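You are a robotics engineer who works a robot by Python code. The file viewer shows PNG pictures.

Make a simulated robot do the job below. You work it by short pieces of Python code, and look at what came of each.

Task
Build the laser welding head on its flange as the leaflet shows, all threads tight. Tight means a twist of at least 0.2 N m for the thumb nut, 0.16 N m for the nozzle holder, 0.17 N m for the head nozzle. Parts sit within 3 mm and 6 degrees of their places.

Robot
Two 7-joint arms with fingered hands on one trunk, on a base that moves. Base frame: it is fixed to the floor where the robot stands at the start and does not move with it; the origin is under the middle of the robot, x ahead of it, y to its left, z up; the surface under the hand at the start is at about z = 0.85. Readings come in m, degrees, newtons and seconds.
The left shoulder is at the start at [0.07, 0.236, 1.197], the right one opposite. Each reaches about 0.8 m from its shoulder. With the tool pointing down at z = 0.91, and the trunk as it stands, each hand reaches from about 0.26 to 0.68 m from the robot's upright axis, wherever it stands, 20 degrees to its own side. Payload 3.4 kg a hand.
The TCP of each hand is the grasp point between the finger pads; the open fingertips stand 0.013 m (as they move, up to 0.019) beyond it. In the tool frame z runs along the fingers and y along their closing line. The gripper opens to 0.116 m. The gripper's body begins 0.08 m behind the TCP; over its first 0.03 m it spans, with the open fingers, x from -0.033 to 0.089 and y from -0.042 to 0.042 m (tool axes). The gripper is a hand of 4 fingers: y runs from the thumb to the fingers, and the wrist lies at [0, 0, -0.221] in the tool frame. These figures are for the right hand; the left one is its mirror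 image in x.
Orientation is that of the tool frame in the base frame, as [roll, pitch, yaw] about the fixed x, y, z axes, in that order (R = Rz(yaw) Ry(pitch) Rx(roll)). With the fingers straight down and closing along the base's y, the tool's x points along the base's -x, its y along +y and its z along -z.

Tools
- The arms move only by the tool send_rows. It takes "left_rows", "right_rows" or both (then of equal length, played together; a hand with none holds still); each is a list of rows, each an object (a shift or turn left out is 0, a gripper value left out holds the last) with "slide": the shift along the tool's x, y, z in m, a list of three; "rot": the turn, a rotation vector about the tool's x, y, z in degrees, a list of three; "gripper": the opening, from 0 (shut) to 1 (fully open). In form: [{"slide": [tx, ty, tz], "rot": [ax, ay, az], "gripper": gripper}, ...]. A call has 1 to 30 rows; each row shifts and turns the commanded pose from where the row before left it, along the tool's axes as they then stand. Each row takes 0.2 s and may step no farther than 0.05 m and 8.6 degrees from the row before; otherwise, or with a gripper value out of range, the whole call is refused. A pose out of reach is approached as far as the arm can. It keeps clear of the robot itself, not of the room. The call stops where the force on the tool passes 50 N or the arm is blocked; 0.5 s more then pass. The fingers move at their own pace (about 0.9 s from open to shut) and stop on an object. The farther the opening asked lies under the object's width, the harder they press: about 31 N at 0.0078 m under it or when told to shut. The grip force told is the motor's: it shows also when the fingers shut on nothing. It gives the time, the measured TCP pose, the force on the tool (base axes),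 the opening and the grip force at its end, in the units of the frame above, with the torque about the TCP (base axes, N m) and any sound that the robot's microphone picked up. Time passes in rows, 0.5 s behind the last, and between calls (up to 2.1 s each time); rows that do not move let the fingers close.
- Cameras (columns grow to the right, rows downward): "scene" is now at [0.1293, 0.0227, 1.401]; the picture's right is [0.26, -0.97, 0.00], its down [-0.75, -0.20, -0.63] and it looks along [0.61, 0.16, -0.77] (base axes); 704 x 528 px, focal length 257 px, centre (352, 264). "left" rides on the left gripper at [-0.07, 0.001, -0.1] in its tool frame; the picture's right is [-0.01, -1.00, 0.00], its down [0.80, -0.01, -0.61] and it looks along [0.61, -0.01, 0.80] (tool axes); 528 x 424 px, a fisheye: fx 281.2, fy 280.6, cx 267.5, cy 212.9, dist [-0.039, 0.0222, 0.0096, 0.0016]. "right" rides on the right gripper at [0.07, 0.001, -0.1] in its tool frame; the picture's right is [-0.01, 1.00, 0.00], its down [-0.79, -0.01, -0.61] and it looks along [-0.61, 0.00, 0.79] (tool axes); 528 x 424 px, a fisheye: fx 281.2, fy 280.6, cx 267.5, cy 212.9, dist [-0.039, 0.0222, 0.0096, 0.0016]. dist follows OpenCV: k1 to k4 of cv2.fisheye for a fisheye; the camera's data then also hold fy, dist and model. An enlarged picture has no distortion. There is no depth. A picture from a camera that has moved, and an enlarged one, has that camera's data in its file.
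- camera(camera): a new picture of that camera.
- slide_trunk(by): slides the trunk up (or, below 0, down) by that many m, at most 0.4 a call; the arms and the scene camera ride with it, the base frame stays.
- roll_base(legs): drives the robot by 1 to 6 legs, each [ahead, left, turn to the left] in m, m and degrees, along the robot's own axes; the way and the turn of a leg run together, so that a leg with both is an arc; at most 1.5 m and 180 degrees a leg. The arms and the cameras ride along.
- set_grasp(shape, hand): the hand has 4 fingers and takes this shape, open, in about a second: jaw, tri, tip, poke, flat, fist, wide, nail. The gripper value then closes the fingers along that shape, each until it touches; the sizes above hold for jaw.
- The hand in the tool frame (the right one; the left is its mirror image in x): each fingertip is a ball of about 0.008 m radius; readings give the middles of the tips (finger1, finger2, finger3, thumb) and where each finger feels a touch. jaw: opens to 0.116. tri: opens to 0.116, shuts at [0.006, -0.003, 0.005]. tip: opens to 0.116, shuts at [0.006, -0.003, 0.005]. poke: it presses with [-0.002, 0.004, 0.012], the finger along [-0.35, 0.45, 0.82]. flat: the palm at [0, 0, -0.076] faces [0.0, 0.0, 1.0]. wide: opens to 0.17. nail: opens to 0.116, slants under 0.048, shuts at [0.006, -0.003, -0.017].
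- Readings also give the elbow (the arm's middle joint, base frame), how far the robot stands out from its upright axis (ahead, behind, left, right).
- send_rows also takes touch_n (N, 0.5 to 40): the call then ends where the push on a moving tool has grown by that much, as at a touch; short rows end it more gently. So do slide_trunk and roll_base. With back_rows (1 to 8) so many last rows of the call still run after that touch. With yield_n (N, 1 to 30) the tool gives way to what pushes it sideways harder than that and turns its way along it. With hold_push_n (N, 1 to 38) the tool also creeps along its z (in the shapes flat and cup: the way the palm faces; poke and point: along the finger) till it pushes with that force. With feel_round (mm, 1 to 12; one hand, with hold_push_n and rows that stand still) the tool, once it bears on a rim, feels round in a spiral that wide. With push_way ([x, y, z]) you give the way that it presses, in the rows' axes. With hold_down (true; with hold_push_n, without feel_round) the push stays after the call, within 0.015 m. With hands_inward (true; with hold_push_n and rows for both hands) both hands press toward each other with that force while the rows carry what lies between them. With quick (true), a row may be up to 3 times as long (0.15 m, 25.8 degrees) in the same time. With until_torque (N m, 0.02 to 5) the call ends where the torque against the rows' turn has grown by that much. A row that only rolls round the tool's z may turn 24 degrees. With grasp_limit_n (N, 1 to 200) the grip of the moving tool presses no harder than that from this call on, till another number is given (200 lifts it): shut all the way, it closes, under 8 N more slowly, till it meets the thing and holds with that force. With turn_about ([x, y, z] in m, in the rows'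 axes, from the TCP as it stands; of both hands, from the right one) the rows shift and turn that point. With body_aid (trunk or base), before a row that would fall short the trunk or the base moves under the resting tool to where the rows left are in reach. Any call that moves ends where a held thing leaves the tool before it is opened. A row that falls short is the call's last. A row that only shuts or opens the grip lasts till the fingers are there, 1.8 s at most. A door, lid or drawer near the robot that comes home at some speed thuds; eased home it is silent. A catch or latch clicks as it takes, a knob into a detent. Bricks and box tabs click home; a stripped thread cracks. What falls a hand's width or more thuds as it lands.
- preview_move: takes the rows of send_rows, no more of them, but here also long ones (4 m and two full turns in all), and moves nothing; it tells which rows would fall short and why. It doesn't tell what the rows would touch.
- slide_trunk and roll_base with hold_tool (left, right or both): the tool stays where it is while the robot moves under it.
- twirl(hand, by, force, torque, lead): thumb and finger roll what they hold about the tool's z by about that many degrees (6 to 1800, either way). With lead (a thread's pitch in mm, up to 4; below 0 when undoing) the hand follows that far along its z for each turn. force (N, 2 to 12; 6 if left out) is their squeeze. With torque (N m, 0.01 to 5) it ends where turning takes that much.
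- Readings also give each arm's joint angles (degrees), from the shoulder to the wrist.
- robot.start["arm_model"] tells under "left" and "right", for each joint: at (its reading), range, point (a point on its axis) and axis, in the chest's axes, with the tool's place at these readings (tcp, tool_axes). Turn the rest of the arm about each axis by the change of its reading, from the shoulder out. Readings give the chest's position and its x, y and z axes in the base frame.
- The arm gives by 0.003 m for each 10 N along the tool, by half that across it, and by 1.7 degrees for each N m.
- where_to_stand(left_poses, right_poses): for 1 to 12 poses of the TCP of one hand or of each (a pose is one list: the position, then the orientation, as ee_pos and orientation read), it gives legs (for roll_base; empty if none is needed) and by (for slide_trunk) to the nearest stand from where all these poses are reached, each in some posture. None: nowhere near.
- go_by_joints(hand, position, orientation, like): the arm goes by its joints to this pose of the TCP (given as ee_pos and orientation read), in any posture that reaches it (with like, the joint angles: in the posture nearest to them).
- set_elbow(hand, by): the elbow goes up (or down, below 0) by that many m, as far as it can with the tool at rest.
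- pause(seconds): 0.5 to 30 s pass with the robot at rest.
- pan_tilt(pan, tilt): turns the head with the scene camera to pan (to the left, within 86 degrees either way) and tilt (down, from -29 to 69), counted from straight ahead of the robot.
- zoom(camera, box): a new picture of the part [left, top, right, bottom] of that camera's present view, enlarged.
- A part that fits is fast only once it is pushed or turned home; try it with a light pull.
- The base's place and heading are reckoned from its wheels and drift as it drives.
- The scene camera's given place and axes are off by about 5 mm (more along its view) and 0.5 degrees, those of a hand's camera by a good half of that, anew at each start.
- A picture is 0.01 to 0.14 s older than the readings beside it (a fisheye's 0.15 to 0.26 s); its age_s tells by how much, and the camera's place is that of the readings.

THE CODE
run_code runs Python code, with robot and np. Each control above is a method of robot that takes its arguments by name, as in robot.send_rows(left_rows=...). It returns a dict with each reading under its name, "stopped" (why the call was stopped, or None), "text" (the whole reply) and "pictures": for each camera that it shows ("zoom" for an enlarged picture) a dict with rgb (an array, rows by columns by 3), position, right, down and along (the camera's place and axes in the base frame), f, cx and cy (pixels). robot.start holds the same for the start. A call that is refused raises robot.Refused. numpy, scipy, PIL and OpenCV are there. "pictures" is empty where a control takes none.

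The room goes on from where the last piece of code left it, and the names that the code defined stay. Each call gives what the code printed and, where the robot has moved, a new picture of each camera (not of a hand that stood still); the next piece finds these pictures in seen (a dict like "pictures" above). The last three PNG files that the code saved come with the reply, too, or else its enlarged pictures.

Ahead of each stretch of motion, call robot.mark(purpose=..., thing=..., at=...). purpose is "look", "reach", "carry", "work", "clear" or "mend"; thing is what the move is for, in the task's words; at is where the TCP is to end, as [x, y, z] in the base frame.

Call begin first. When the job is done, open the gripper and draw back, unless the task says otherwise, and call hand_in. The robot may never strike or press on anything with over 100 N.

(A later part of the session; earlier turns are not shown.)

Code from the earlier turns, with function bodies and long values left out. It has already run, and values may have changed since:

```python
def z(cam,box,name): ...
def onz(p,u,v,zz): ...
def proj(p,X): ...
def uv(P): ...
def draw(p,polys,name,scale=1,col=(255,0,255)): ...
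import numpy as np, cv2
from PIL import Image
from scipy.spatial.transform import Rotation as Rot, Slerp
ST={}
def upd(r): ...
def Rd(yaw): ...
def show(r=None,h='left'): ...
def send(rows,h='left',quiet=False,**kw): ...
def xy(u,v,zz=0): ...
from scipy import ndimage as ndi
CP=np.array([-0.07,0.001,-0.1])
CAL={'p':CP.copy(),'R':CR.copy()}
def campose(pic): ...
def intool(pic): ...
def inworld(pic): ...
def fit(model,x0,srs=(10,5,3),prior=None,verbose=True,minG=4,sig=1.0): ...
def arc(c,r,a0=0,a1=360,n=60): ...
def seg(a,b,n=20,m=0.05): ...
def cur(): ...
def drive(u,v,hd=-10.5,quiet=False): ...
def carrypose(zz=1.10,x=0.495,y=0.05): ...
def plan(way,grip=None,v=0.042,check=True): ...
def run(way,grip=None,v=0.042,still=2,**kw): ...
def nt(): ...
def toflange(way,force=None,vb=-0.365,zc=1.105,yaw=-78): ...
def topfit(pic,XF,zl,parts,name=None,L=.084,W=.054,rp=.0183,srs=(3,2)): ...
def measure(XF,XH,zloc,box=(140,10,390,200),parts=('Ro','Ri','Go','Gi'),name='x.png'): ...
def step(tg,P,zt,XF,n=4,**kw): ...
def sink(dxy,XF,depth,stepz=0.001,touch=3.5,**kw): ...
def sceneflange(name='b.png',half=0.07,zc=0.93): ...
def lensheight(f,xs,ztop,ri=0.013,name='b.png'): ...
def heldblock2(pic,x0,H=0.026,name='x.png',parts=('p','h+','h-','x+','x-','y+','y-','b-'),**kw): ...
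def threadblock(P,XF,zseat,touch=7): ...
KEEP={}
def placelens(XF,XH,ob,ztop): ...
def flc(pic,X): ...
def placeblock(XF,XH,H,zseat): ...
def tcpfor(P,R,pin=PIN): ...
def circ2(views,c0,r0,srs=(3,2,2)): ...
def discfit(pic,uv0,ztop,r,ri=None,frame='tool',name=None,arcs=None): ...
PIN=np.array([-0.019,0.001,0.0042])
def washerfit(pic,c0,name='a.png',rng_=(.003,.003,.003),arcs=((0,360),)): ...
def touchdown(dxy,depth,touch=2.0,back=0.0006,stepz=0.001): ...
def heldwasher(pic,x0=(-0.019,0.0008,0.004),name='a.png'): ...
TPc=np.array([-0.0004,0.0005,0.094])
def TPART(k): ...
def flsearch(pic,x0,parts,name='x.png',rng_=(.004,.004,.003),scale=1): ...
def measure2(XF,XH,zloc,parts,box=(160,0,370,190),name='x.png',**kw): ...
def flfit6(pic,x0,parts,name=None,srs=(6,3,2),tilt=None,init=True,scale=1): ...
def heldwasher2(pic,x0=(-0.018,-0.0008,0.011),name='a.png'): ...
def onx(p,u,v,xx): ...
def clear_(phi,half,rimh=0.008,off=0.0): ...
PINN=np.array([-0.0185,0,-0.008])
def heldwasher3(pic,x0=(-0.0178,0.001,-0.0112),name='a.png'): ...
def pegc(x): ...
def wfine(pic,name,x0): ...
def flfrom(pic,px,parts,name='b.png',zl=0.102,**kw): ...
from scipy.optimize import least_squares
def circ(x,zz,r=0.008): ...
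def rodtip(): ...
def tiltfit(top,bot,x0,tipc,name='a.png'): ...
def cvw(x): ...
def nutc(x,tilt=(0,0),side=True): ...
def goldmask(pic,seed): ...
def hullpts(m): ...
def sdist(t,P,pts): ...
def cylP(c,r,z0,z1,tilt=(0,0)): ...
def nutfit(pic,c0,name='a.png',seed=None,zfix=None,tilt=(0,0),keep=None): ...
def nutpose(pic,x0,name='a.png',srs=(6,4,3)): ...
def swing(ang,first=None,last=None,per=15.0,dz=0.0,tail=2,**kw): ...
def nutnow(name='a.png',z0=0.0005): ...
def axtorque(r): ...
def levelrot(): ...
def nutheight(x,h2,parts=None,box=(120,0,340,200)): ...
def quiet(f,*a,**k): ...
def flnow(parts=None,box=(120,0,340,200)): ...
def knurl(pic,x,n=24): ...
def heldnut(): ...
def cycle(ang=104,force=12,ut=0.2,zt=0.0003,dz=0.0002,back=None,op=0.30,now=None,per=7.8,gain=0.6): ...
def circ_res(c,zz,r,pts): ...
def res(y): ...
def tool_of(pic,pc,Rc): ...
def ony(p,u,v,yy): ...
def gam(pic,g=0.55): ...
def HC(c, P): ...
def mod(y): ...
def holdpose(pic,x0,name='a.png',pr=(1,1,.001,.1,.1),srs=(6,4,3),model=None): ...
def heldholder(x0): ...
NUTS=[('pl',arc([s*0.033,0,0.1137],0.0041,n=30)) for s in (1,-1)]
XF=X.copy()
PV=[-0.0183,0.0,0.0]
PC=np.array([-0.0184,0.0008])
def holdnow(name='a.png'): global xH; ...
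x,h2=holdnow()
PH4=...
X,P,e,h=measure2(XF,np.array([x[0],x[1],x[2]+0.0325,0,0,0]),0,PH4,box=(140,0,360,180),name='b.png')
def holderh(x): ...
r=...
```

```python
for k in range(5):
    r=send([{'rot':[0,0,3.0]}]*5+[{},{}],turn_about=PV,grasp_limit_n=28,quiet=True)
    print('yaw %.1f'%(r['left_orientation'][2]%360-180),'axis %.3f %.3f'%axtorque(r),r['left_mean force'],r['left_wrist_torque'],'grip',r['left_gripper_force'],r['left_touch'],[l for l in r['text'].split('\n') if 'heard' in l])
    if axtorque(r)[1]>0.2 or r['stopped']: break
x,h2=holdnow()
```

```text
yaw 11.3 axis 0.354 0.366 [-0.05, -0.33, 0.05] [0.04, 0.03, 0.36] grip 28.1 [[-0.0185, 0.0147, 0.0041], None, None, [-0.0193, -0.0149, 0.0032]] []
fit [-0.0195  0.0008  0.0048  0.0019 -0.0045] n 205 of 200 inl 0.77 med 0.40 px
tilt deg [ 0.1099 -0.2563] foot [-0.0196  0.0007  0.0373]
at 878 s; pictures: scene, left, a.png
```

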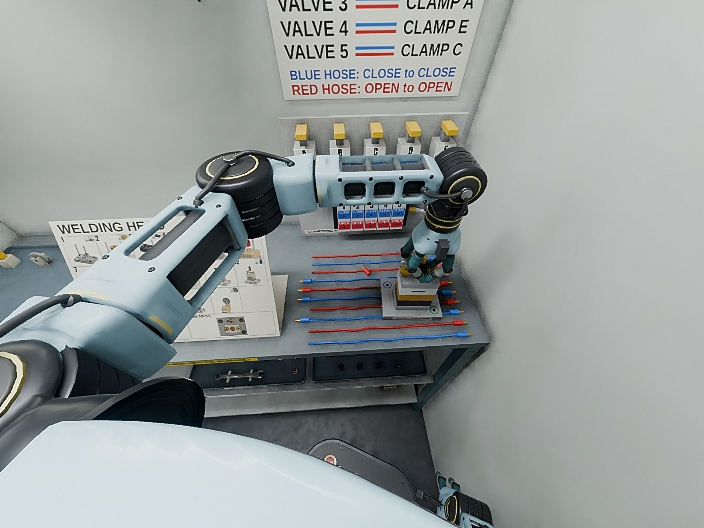

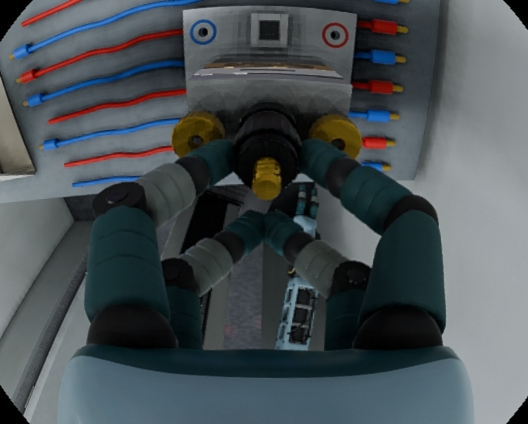

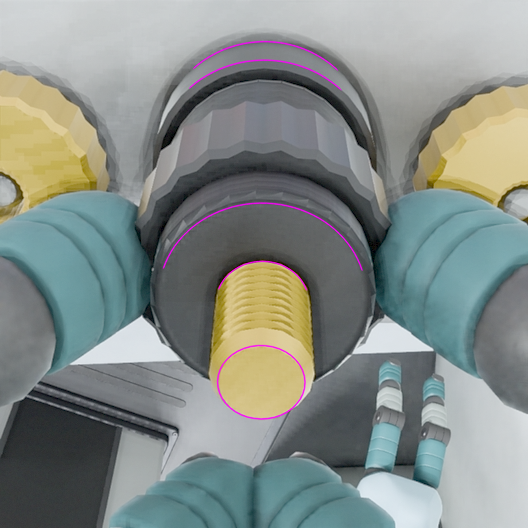

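```python
robot.mark(purpose='clear',thing='nozzle holder',at=carrypose(1.12,0.49,0.05).tolist())
r=send([{'gripper':0.36},{}],quiet=True,grasp_limit_n=10);print([l for l in r['text'].split('\n') if 'heard' in l])
p,R=cur()
r=run([(p+[0,0,.055],R),(carrypose(1.12,0.49,0.05),Rd(10))],v=0.03)
h2=z('scene',[390,240,450,295],'b.png')
h=z('left',[230,20,380,150],'a.png')
```

```text
[]
  q end [ 97.  21. -83.  84. -84. 100.  -5.] q2max 21 q1min 89 q4max 84 q5min -91 q6max 100 q7 -5..-4 elbow vmax -0.231 err 0.0000 leaf 0.255
   6 every row is in reach
t 881.3 stop None | p [ 0.6399 -0.3743  1.1192] yaw 10.20 z [-0.0011 -0.0037 -1.    ] F [0.0, 0.9, 0.1] T [-0.01, -0.01, 0.0] gap 0.0406 gf 0.0
   q [97.2, 20.8, -83.3, 84.9, -84.0, 99.5, -4.5] elb [0.5359, -0.0932, 1.2888] base [0.1488, -0.3387, -10.1] chest z 1.25
   > left_mean force: [-0.37, 0.67, 0.45]
   > right_mean force: [-0.21, -0.18, -0.15]
   > left joints allow a turn about the tool's z of: [160.0, -180.0]
   cam-pose [ 0.6386 -0.3768  1.1199] yaw 10.13 z [-0.0017 -0.0052 -1.    ]
at 881 s; pictures: scene, left, b.png, a.png
```

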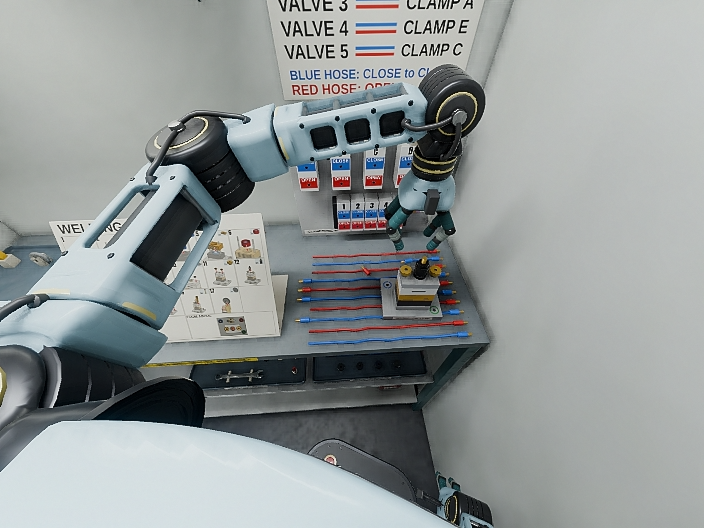

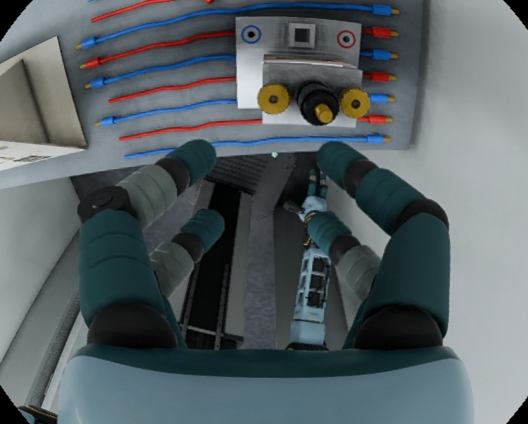

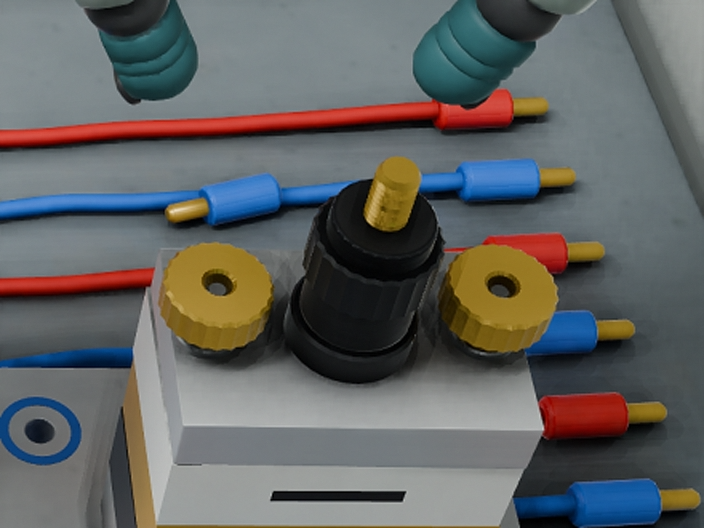

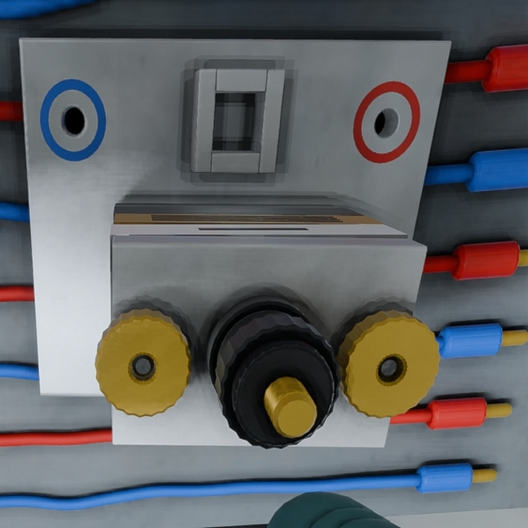

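```python
PS=[('pl',seg([-.042,.027,0],[.042,.027,0],30)+TPc),('pl',seg([.042,.0,0],[.042,.027,0],15)+TPc),('pl',seg([-.042,.014,0],[-.042,.027,0],10)+TPc),'Bo','Bi']+NUTS
Xs=flsearch(h2,XF,PS,'b.png',rng_=(.008,.008,.004));print(Xs)
f=flc(gam(h2),Xs)
def hm(y): return [arc([TPc[0]+y[1],TPc[1],y[0]+0.059],0.0041),arc([TPc[0]+y[1],TPc[1],y[0]+0.0436],0.0049,20,160,20),arc([TPc[0]+y[1],TPc[1],y[0]+0.0083],0.0149,30,150,30),arc([TPc[0]+y[1],TPc[1],y[0]],0.0149,40,140,30)]
y=fit(lambda y:[(f,P) for P in hm(y)],[0.0945,0],srs=(8,5,3),minG=0.7);draw(f,hm(y),'a.png',2);print(y)
Xh=flsearch(h,XF,['Bo','Bi','Ro','Ri',('pl',seg([-.04,-.027,0],[.04,-.027,0],30)+TPc)]+NUTS,'c.png',rng_=(.004,.004,.003));f2=flc(gam(h),Xh)
y2=fit(lambda y:[(f2,arc([TPc[0],TPc[1],y[0]+0.059],0.0041)),(f2,arc([TPc[0],TPc[1],y[0]+0.0436],0.0049,200,340,20))],[0.0945],srs=(6,4,3),minG=0.7);print(Xh,y2)
```

```text
fit [  0.6652  -0.4052   0.8908 101.2324] n 188 of 195 inl 0.98 med 0.27 px
[  0.6652  -0.4052   0.8908 101.2324   0.       0.    ]
fit [0.0953 0.0001] n 140 of 140 inl 0.78 med 0.49 px
[0.0953 0.0001]
fit [  0.6598  -0.4109   0.8914 100.3229] n 250 of 250 inl 0.84 med 0.24 px
fit [0.0924] n 80 of 80 inl 0.39 med 1.40 px
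[  0.6598  -0.4109   0.8914 100.3229   0.       0.    ] [0.0923]
at 881 s; pictures: b.png, a.png, c.png
```

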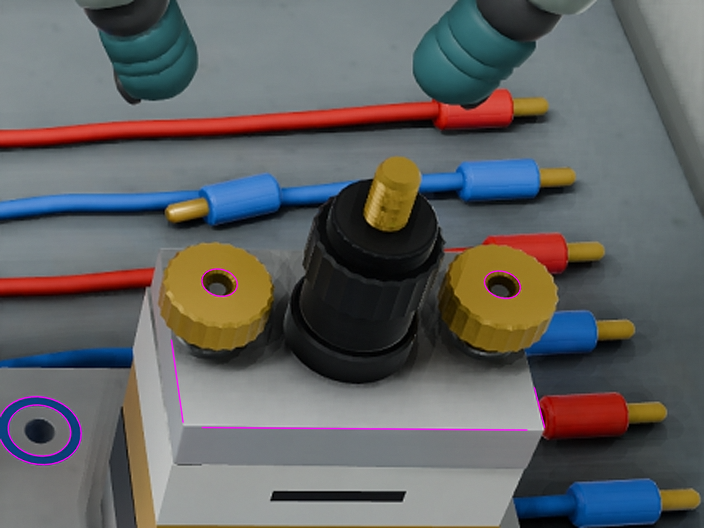

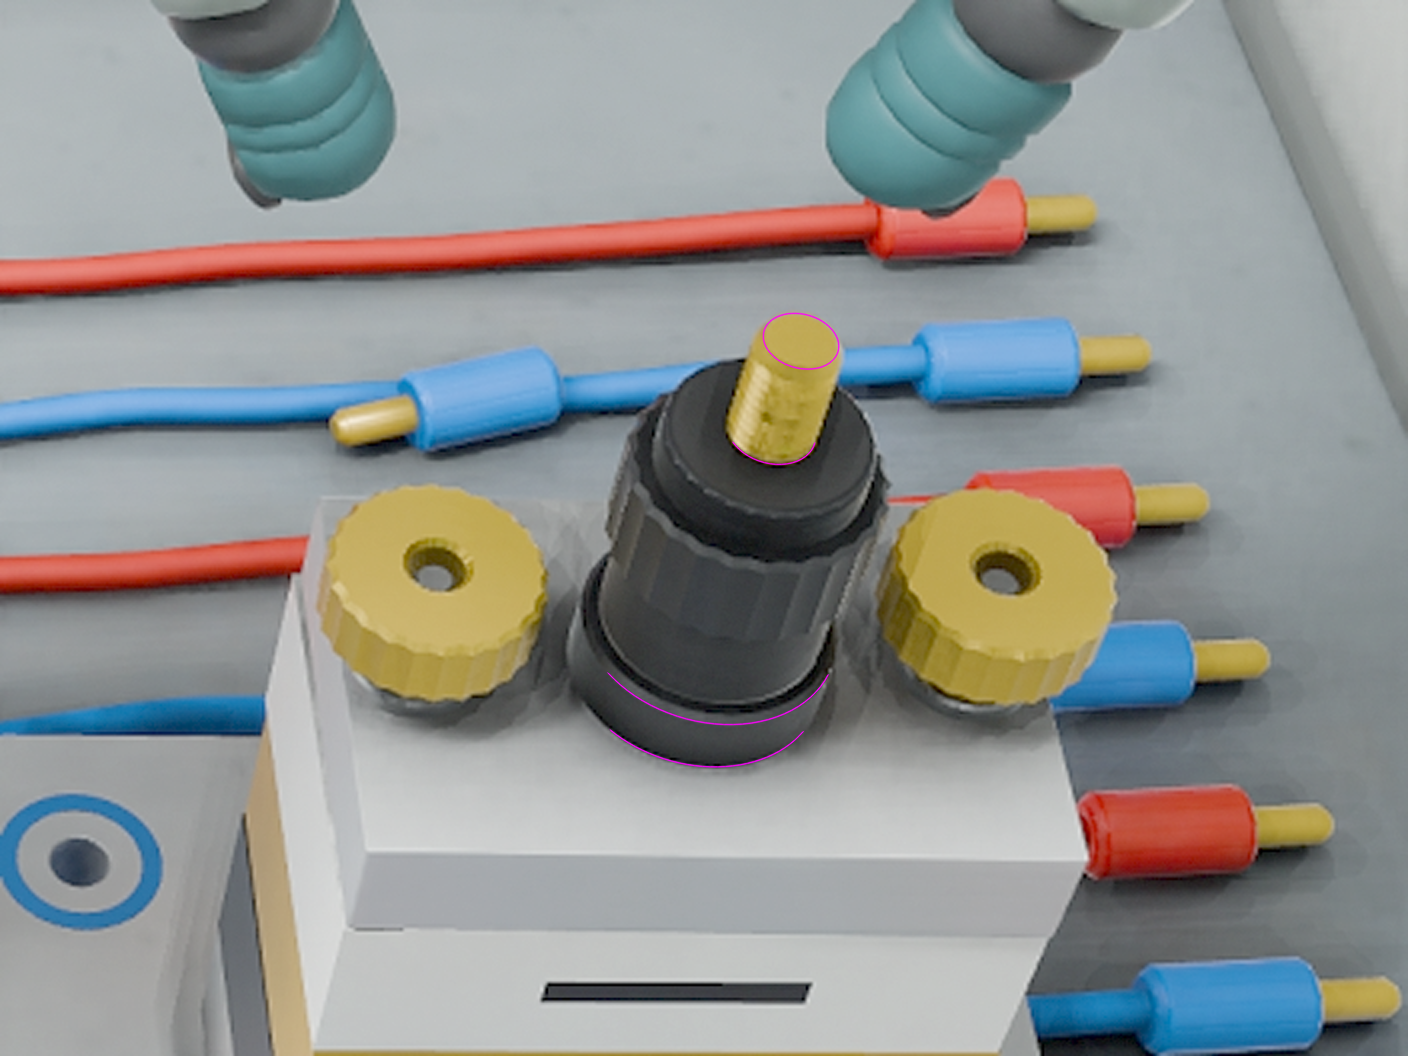

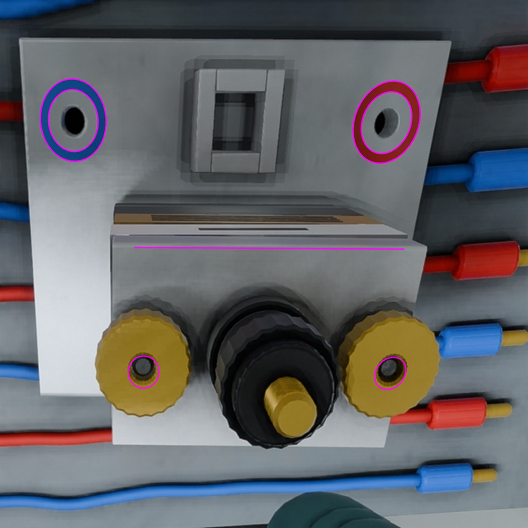

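```python
CR=xy(0.5206,0.4434,0.858)
robot.mark(purpose='reach',thing='ceramic ring',at=CR.tolist())
r=drive(0.055,0.07)
h2=z('scene',[150,290,230,350],'c.png')
im=h2['rgb'].astype(float).mean(2);m=im>200;lab,n=ndi.label(m);
for k in range(1,n+1):
    mm=ndi.binary_fill_holes(lab==k)
    if mm.sum()>300: cy_,cx_=ndi.center_of_mass(mm);print(mm.sum(),cx_,cy_,uv(onz(h2,cx_,cy_,0.860)))
```

```text
base [0.0553 0.0625] -9.5 stop None t 883.8 []
621 261.6747181964573 8.847020933977456 [0.6016 0.5033 0.86  ]
4432 367.24074909747293 195.34386281588448 [0.5331 0.4464 0.86  ]
at 884 s; pictures: scene, right, left, c.png
```

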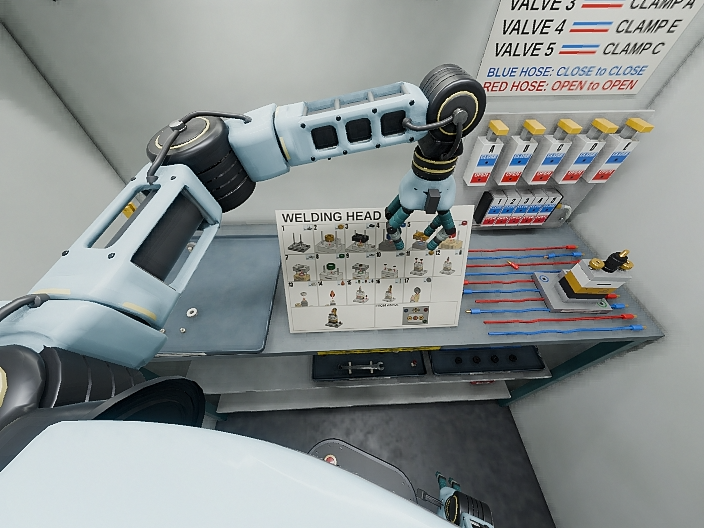

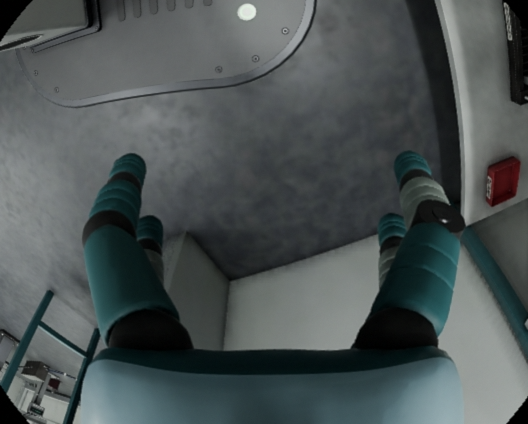

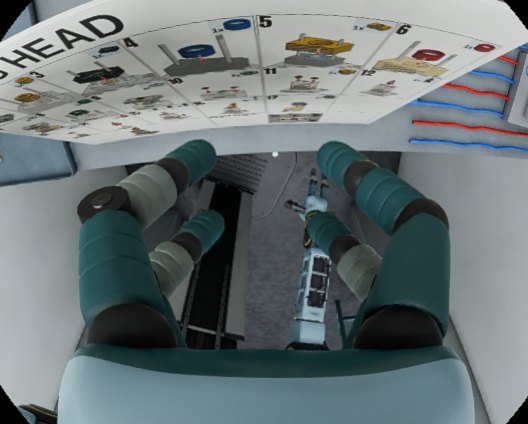

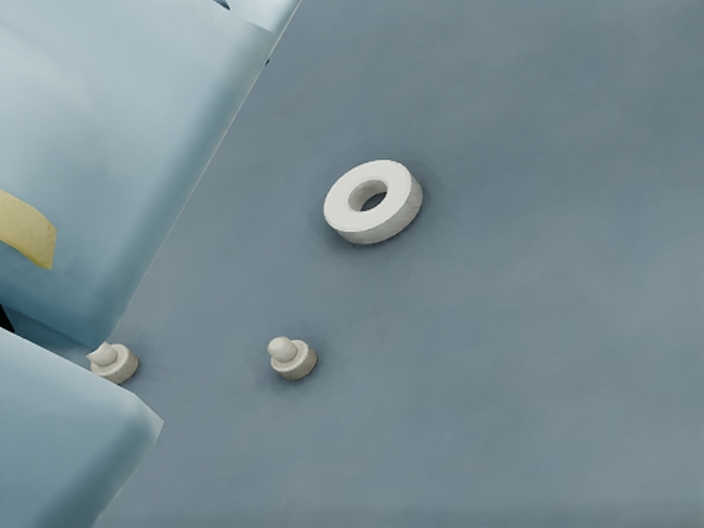

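```python
import inspect
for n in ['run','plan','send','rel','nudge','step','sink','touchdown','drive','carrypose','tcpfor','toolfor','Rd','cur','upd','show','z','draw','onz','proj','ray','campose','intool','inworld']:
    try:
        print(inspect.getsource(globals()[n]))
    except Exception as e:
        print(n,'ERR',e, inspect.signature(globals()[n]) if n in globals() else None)
show()
```

```text
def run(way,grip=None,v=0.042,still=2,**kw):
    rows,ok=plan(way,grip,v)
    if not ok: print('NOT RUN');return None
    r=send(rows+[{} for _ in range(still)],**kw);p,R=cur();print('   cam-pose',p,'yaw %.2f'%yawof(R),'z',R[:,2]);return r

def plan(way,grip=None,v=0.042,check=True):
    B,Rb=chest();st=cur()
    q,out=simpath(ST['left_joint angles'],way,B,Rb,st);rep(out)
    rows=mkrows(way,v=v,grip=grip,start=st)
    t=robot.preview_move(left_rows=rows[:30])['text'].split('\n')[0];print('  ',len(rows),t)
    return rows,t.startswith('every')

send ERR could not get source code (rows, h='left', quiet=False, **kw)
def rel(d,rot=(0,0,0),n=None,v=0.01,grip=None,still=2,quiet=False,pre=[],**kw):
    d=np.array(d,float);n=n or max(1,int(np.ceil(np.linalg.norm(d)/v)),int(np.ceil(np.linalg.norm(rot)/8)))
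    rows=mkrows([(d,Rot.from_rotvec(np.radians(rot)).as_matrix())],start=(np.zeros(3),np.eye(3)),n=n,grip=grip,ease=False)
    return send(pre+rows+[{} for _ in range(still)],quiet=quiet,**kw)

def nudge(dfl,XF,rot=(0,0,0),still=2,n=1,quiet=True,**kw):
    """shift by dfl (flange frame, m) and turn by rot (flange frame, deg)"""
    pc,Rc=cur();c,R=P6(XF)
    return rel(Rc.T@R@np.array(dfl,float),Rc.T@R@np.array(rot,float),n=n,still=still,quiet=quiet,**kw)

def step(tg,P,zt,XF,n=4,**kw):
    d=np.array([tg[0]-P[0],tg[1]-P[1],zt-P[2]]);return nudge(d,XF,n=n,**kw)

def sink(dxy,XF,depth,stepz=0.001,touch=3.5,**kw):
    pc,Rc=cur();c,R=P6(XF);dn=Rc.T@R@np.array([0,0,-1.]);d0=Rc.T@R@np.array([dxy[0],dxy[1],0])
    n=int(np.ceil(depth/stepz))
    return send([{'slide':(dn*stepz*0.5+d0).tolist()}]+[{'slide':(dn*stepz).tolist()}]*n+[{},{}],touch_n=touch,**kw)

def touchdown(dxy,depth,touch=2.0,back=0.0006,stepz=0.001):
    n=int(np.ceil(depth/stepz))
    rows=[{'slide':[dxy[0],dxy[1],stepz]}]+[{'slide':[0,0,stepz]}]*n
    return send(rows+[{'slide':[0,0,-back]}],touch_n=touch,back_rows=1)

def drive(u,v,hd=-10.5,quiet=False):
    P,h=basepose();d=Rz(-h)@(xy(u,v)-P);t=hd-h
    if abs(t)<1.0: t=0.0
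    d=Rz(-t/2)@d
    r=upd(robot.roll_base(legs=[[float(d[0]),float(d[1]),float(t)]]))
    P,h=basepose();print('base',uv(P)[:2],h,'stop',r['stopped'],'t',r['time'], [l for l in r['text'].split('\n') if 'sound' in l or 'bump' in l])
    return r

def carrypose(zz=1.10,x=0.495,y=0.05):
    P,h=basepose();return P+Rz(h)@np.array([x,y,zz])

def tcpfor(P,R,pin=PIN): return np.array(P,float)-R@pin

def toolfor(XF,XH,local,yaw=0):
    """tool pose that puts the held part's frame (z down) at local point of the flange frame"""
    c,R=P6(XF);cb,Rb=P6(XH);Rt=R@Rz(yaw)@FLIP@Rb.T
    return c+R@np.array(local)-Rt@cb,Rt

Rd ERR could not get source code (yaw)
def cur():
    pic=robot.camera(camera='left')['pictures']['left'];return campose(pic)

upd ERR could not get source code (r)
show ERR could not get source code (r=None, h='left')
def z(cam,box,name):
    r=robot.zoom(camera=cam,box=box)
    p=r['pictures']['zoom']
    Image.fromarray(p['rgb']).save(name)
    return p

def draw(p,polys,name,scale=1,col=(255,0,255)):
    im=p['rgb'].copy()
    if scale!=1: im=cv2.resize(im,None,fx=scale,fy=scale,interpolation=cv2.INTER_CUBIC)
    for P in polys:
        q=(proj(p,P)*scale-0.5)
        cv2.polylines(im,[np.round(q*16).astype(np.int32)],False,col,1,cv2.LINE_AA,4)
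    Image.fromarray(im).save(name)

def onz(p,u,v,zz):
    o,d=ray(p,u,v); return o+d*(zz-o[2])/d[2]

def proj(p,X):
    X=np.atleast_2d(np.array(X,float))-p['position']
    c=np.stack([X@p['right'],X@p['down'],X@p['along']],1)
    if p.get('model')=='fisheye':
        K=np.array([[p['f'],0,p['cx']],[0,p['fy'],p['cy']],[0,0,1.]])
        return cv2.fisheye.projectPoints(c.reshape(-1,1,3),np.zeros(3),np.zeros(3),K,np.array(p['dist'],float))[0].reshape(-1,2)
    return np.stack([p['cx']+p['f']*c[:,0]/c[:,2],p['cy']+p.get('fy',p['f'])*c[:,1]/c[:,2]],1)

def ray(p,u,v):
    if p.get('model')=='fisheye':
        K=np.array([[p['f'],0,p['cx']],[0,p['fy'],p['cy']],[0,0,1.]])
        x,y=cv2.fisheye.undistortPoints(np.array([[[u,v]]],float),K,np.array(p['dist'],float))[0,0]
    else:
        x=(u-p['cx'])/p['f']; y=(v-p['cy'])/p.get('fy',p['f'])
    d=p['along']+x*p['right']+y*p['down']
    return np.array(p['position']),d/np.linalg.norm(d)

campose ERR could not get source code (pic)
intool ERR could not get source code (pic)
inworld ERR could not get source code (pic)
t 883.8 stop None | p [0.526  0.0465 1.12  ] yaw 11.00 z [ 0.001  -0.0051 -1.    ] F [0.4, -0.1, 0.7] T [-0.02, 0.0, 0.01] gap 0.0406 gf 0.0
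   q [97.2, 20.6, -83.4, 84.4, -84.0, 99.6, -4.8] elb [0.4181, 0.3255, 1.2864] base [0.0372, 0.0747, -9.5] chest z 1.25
at 884 s; pictures: none, as the robot has not moved
```

```python
ps=robot.camera(camera='scene')['pictures']['scene']
Image.fromarray(ps['rgb']).save('s.png')
c=proj(ps,xy(0.533,0.446,0.86))[0];print(c)
pz=z('scene',[int(c[0]-80),int(c[1]-70),int(c[0]+80),int(c[1]+50)],'a.png')
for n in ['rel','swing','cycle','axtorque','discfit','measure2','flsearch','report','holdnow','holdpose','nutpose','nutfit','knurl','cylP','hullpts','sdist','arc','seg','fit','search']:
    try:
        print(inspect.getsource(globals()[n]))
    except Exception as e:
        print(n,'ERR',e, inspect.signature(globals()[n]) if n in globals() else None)
print(PIN,PV,PC)
```

```text
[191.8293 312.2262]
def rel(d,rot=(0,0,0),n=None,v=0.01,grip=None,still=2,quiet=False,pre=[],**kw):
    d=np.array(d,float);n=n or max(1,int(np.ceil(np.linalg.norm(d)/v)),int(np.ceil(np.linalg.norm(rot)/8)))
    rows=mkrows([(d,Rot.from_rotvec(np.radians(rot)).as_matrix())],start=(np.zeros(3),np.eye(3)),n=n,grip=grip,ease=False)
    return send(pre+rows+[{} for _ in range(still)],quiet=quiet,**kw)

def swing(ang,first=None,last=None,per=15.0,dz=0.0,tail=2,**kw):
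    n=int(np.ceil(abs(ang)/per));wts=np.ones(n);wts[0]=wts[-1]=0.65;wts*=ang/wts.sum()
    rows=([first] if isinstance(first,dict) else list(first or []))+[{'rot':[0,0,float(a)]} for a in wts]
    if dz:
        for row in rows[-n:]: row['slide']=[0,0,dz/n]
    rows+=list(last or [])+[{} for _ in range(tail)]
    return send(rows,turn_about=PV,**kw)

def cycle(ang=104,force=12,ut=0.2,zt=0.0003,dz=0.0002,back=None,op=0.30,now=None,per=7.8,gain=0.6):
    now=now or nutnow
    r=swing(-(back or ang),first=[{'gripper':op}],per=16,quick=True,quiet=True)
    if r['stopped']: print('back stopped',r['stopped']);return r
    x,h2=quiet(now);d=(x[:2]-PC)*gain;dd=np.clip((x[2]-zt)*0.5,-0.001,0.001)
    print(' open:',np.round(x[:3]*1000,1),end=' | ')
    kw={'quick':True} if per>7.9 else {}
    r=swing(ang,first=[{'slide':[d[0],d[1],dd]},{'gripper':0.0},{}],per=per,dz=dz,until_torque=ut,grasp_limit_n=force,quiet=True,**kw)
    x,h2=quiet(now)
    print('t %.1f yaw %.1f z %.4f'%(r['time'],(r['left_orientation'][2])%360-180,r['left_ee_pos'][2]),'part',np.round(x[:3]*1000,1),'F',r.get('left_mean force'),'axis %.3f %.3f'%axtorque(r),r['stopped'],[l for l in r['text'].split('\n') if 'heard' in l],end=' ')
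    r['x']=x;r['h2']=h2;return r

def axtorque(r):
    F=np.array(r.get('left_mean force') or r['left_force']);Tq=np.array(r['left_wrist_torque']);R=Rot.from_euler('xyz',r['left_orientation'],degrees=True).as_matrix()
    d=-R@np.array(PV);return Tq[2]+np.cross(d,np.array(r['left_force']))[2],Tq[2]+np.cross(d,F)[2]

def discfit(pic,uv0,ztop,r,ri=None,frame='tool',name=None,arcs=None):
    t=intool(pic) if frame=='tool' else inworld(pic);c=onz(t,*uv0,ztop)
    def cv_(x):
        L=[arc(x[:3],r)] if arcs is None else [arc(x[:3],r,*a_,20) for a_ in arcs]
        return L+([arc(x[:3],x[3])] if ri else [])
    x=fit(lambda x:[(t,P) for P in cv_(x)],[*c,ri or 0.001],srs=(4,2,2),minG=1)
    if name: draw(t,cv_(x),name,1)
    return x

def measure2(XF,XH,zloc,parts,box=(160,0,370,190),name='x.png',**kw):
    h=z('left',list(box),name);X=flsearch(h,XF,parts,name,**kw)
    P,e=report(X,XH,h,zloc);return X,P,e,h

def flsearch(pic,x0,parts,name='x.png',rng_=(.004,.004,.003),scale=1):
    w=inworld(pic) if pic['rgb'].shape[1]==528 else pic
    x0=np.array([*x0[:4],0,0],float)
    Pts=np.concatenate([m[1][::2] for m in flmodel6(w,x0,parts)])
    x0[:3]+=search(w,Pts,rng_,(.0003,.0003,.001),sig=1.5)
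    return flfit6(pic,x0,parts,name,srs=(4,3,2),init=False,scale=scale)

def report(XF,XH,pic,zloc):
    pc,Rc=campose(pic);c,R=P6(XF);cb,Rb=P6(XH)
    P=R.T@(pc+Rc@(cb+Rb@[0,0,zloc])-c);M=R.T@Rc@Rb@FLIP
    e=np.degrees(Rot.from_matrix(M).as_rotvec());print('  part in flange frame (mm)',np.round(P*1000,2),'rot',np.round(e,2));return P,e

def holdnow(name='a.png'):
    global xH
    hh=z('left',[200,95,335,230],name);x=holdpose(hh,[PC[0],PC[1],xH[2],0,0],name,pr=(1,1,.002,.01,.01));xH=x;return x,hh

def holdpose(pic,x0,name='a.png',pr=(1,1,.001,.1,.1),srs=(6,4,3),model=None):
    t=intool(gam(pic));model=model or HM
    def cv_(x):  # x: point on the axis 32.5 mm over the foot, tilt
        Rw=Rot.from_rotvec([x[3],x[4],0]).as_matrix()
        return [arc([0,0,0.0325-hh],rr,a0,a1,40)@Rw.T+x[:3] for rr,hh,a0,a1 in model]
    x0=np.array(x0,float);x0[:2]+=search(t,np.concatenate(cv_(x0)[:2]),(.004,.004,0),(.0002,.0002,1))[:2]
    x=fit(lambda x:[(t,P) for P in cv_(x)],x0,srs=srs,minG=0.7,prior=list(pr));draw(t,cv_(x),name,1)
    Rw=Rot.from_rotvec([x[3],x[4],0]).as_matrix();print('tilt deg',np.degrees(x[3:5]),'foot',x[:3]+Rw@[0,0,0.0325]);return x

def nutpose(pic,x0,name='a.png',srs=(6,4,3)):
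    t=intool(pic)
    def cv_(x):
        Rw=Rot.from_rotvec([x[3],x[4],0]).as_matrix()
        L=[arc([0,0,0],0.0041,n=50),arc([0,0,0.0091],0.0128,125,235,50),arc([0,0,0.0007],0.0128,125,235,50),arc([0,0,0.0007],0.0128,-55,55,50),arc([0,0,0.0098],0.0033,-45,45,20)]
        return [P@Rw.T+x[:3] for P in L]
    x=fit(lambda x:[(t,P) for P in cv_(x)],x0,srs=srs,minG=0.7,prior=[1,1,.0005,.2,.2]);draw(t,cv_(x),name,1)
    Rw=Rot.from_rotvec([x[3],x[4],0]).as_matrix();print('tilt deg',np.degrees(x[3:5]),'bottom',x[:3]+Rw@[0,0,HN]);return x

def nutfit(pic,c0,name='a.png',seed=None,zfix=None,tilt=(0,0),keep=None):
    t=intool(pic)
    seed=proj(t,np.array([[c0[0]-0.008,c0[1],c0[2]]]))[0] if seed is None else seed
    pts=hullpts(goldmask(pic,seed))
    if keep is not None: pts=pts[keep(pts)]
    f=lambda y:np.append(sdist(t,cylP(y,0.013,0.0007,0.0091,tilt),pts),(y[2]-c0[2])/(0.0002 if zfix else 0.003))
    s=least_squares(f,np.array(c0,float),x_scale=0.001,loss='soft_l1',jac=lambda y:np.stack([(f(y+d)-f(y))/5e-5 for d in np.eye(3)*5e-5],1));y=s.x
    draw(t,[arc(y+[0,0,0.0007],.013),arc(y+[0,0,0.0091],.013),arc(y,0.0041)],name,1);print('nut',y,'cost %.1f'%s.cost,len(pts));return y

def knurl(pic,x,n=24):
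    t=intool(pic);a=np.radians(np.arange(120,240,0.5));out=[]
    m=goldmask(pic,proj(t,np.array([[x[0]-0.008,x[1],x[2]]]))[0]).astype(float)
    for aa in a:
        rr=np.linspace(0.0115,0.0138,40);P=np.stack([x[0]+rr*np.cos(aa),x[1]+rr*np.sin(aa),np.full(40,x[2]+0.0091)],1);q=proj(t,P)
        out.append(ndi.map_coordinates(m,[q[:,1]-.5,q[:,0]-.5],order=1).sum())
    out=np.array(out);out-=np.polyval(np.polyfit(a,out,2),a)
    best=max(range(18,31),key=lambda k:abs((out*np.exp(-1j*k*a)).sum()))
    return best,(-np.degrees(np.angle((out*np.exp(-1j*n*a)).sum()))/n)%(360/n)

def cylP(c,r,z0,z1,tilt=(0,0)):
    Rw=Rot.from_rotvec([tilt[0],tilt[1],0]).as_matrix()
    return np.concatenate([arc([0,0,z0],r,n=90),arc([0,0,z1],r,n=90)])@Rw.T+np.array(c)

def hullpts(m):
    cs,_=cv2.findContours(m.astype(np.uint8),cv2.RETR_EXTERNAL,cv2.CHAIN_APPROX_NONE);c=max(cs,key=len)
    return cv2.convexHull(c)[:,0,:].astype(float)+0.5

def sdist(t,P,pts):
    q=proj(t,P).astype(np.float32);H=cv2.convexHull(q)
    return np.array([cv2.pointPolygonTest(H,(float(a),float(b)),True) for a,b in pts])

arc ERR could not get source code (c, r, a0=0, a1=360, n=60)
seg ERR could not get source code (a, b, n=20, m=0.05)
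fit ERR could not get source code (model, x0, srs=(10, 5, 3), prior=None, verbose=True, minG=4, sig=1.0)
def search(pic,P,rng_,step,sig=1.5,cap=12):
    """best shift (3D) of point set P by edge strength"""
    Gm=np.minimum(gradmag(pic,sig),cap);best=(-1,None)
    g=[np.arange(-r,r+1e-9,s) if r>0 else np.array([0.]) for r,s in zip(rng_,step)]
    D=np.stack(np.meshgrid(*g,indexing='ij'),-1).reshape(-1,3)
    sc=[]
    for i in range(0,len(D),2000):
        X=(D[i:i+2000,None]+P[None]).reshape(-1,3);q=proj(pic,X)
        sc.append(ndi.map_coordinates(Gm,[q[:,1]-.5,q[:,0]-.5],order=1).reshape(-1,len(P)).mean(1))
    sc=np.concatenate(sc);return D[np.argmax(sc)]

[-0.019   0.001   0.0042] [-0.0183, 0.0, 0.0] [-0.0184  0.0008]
at 884 s; pictures: s.png, a.png
```

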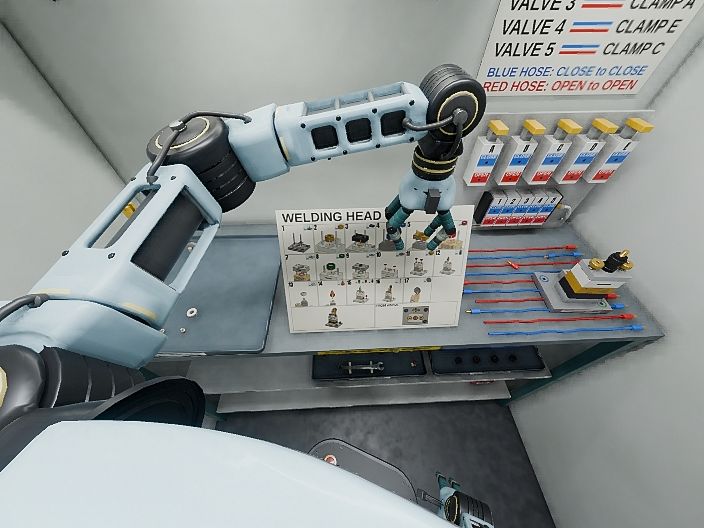

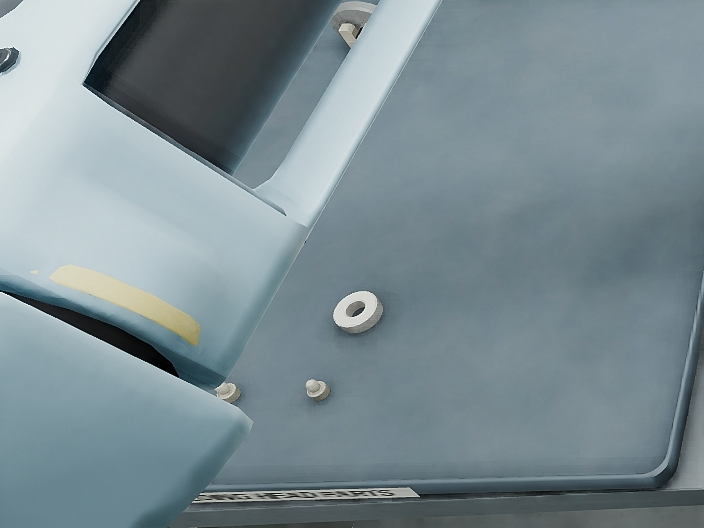

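```python
pz=z('scene',[int(c[0]-16),int(c[1]-12),int(c[0]+16),int(c[1]+12)],'a.png')
print(pz['f'],pz['rgb'].shape,pz['position'])
print(KEEP.keys())
```

```text
4109.8 (528, 704, 3) [0.1652 0.09   1.4551]
dict_keys(['wheel1', 'post1', 'top1', 'white1', 'wheel2', 'top2', 'post2', 'hold1', 'small1', 'wheel3', 'nut_top', 'w2held', 'n2hover', 'hold2', 'post3'])
at 884 s; pictures: a.png
```

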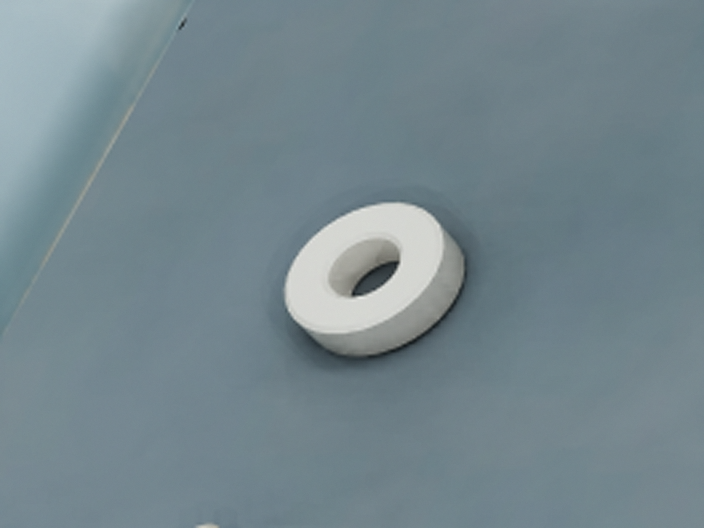

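```python
im=pz['rgb'].astype(float);g=im.mean(2)
m=((im[...,0]-im[...,2])>-10)&(g>110)
lab,n=ndi.label(m);m=lab==lab[250,330];m=ndi.binary_fill_holes(m)
pts=hullpts(m)
def f(y): return sdist(pz,cylP([y[0],y[1],0.854],y[2],0.0003,y[3]-0.0003),pts)
y0=np.array([*xy(0.533,0.446)[:2],0.012,0.008])
s=least_squares(f,y0,x_scale=0.001,jac=lambda y:np.stack([(f(y+d)-f(y))/5e-5 for d in np.eye(4)*5e-5],1));y=s.x;print(y,uv([y[0],y[1],0]),s.cost)
draw(pz,[arc([y[0],y[1],0.854],y[2]),arc([y[0],y[1],0.854+y[3]],y[2]),arc([y[0],y[1],0.854+y[3]],0.0053)],'a.png')
```

```text
[0.3988 0.5677 0.0119 0.0079] [0.5321 0.4452 0.    ] 6.91967148644918
at 884 s; pictures: a.png
```

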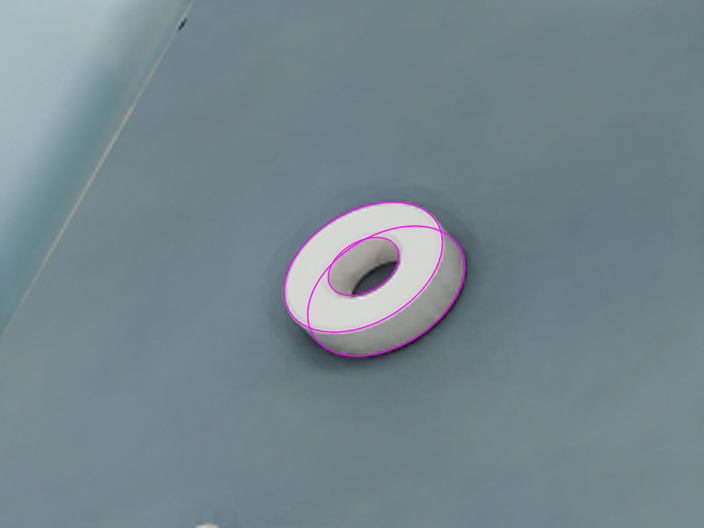

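```python
print(PINN)
RG=xy(0.531,0.441,0.858)
R=Rd(103);T=tcpfor([RG[0],RG[1],0.854+0.0094],R,PINN);print(T)
way=[(xy(0.53,0.27,1.08),Rd(55)),(T+[0,0,.10],R),(T+[0,0,.030],R)]
rows,ok=plan(way,grip=0.33)
```

```text
[-0.0185  0.     -0.008 ]
[0.4029 0.5454 0.8554]
Traceback (most recent call last):
  File "code267", line 5, in <module>
    rows,ok=plan(way,grip=0.33)
            ~~~~^^^^^^^^^^^^^^^
  File "code57", line 3, in plan
    q,out=simpath(ST['left_joint angles'],way,B,Rb,st);rep(out)
          ~~~~~~~^^^^^^^^^^^^^^^^^^^^^^^^^^^^^^^^^^^^^
  File "code55", line 9, in simpath
    sl=Slerp([0,1],Rot.from_matrix([a[1],b[1]]))
                   ~~~~~~~~~~~~~~~^^^^^^^^^^^^^
ValueError: setting an array element with a sequence. The requested array has an inhomogeneous shape after 2 dimensions. The detected shape was (2, 3) + inhomogeneous part.
at 884 s; pictures: none, as the robot has not moved
```

```python
print(cur()); print(Rd(55)); print(way)
```

```text
(array([ 0.4997, -0.0334,  1.1253]), array([-0.8716, -0.5747, -0.3372]))
[[-0.5736 -0.8192  0.    ]
 [-0.8192  0.5736  0.    ]
 [ 0.      0.     -1.    ]]
[(array([0.4421, 0.398 , 1.08  ]), array([[-0.5736, -0.8192,  0.    ],
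       [-0.8192,  0.5736,  0.    ],
       [ 0.    ,  0.    , -1.    ]])), (array([0.4029, 0.5454, 0.9554]), array([[ 0.225 , -0.9744,  0.    ],
       [-0.9744, -0.225 ,  0.    ],
       [ 0.    ,  0.    , -1.    ]])), (array([0.4029, 0.5454, 0.8854]), array([[ 0.225 , -0.9744,  0.    ],
       [-0.9744, -0.225 ,  0.    ],
       [ 0.    ,  0.    , -1.    ]]))]
at 884 s; pictures: none, as the robot has not moved
```

```python
import dis
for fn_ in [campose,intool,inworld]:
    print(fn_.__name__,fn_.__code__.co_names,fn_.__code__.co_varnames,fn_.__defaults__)
dis.dis(campose)
print(CR,CP,CAL)
```

```text
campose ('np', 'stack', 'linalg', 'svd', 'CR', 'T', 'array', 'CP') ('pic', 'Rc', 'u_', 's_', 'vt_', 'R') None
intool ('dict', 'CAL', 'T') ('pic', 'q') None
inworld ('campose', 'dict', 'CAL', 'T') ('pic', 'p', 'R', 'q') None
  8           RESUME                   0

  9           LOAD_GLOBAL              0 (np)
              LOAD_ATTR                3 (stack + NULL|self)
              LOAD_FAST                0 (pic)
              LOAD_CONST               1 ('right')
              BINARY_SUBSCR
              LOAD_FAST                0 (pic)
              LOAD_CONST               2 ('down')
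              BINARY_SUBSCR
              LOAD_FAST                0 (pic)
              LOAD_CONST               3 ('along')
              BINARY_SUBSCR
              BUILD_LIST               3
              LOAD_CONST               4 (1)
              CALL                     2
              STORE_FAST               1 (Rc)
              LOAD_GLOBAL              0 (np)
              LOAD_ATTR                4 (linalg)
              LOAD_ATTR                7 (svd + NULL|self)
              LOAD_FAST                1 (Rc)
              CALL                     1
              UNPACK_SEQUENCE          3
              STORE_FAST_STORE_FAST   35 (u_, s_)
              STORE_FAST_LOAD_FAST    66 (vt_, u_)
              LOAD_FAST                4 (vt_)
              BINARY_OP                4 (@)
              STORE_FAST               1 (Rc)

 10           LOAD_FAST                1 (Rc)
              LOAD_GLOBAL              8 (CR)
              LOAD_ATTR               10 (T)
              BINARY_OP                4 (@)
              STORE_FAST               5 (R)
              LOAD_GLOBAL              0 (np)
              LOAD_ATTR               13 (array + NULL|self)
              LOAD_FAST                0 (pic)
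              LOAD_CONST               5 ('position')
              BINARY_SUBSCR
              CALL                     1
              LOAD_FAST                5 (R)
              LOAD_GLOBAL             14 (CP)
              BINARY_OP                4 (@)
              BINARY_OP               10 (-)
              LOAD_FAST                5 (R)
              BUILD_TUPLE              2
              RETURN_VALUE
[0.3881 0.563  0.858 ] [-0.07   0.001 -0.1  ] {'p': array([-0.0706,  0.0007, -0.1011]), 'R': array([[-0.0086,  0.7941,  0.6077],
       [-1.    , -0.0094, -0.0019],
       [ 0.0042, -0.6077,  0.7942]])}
at 884 s; pictures: none, as the robot has not moved
```

```python
import linecache
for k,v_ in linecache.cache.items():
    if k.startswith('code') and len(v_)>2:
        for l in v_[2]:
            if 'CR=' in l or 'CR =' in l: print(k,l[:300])
pic=robot.camera(camera='left')['pictures']['left']
Rc_=np.stack([pic['right'],pic['down'],pic['along']],1)
Rt_=Rot.from_euler('xyz',ST['left_orientation'],degrees=True).as_matrix()
np.set_printoptions(precision=5);print(Rt_.T@Rc_);np.set_printoptions(precision=4)
print(Rt_.T@(np.array(pic['position'])-ST['left_ee_pos']))
print(robot.start.keys())
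```

```text
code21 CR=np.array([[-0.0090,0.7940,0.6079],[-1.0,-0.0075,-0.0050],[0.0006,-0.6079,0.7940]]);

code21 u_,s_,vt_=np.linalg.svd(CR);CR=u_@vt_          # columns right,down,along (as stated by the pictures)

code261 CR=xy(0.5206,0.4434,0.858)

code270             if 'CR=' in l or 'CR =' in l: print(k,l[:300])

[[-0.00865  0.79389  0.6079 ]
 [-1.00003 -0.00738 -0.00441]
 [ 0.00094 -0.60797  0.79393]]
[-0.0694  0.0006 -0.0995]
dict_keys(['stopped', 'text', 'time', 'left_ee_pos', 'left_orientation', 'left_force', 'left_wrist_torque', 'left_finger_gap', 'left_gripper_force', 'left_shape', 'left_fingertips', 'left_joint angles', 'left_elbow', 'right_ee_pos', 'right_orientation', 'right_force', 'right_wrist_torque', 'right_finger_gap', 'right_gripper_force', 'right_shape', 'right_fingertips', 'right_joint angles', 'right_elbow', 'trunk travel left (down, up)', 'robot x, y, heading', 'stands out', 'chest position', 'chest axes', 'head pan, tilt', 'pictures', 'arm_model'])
at 884 s; pictures: none, as the robot has not moved
```

```python
CR=np.array([[-0.0090,0.7940,0.6079],[-1.0,-0.0075,-0.0050],[0.0006,-0.6079,0.7940]]);u_,s_,vt_=np.linalg.svd(CR);CR=u_@vt_
print(cur())
rows,ok=plan(way,grip=0.33)
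```

```text
(array([0.5255, 0.046 , 1.1195]), array([[-0.9817, -0.1904,  0.0008],
       [-0.1904,  0.9817, -0.0048],
       [ 0.0001, -0.0049, -1.    ]]))
  q end [  81.  107. -109.  109.  -97.   63.   26.] q2max 113 q1min 81 q4max 126 q5min -97 q6max 100 q7 -3..26 elbow vmax 0.525 err 0.0000 leaf 0.032
   19 every row is in reach
at 884 s; pictures: scene
```

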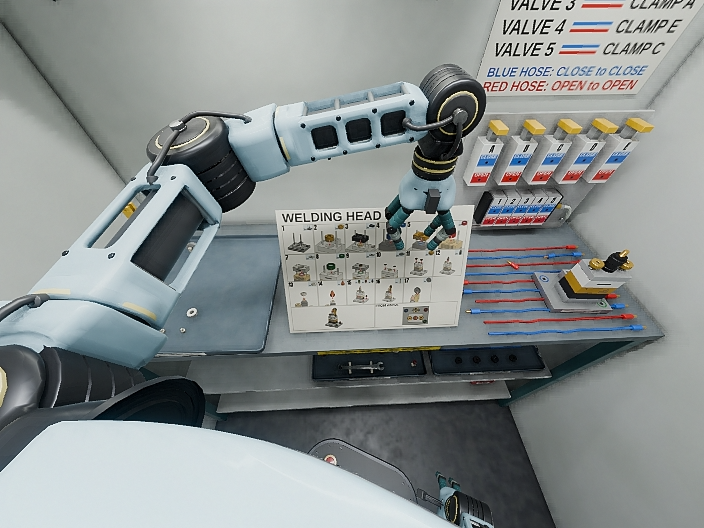

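```python
robot.mark(purpose='reach',thing='ceramic ring',at=[float(a) for a in T])
upd(robot.set_grasp(shape='nail',hand='left'))
r=run(way,grip=0.33)
print(r['left_fingertips'])
hh=z('left',[170,60,370,260],'a.png')
```

```text
q end [  81.  108. -109.  109.  -97.   63.   24.] q2max 114 q1min 81 q4max 126 q5min -97 q6max 100 q7 -2..24 elbow vmax 0.520 err 0.0000 leaf 0.032
   19 every row is in reach
t 890.0 stop None | p [0.4028 0.5478 0.8851] yaw 103.00 z [-0.0034 -0.0008 -1.    ] F [-0.1, -0.3, 0.7] T [0.03, 0.02, -0.03] gap 0.0379 gf 0.1
   q [77.4, 107.2, -106.2, 108.6, -95.8, 62.2, 24.7] elb [0.1327, 0.5741, 1.2523] base [0.0372, 0.0743, -9.5] chest z 1.249
   > left_mean force: [0.34, -0.23, -0.07]
   > right_mean force: [-0.07, -0.16, -0.19]
   > left joints allow a turn about the tool's z of: [190.0, -140.0]
   cam-pose [0.403  0.5474 0.8852] yaw 103.00 z [-0.0026  0.0017 -1.    ]
[[-0.0188, 0.0262, -0.0159], [0.0187, 0.0264, -0.0154], [0.02, -0.0263, -0.0157], [-0.0185, -0.0258, -0.0165]]
at 890 s; pictures: scene, left, a.png
```

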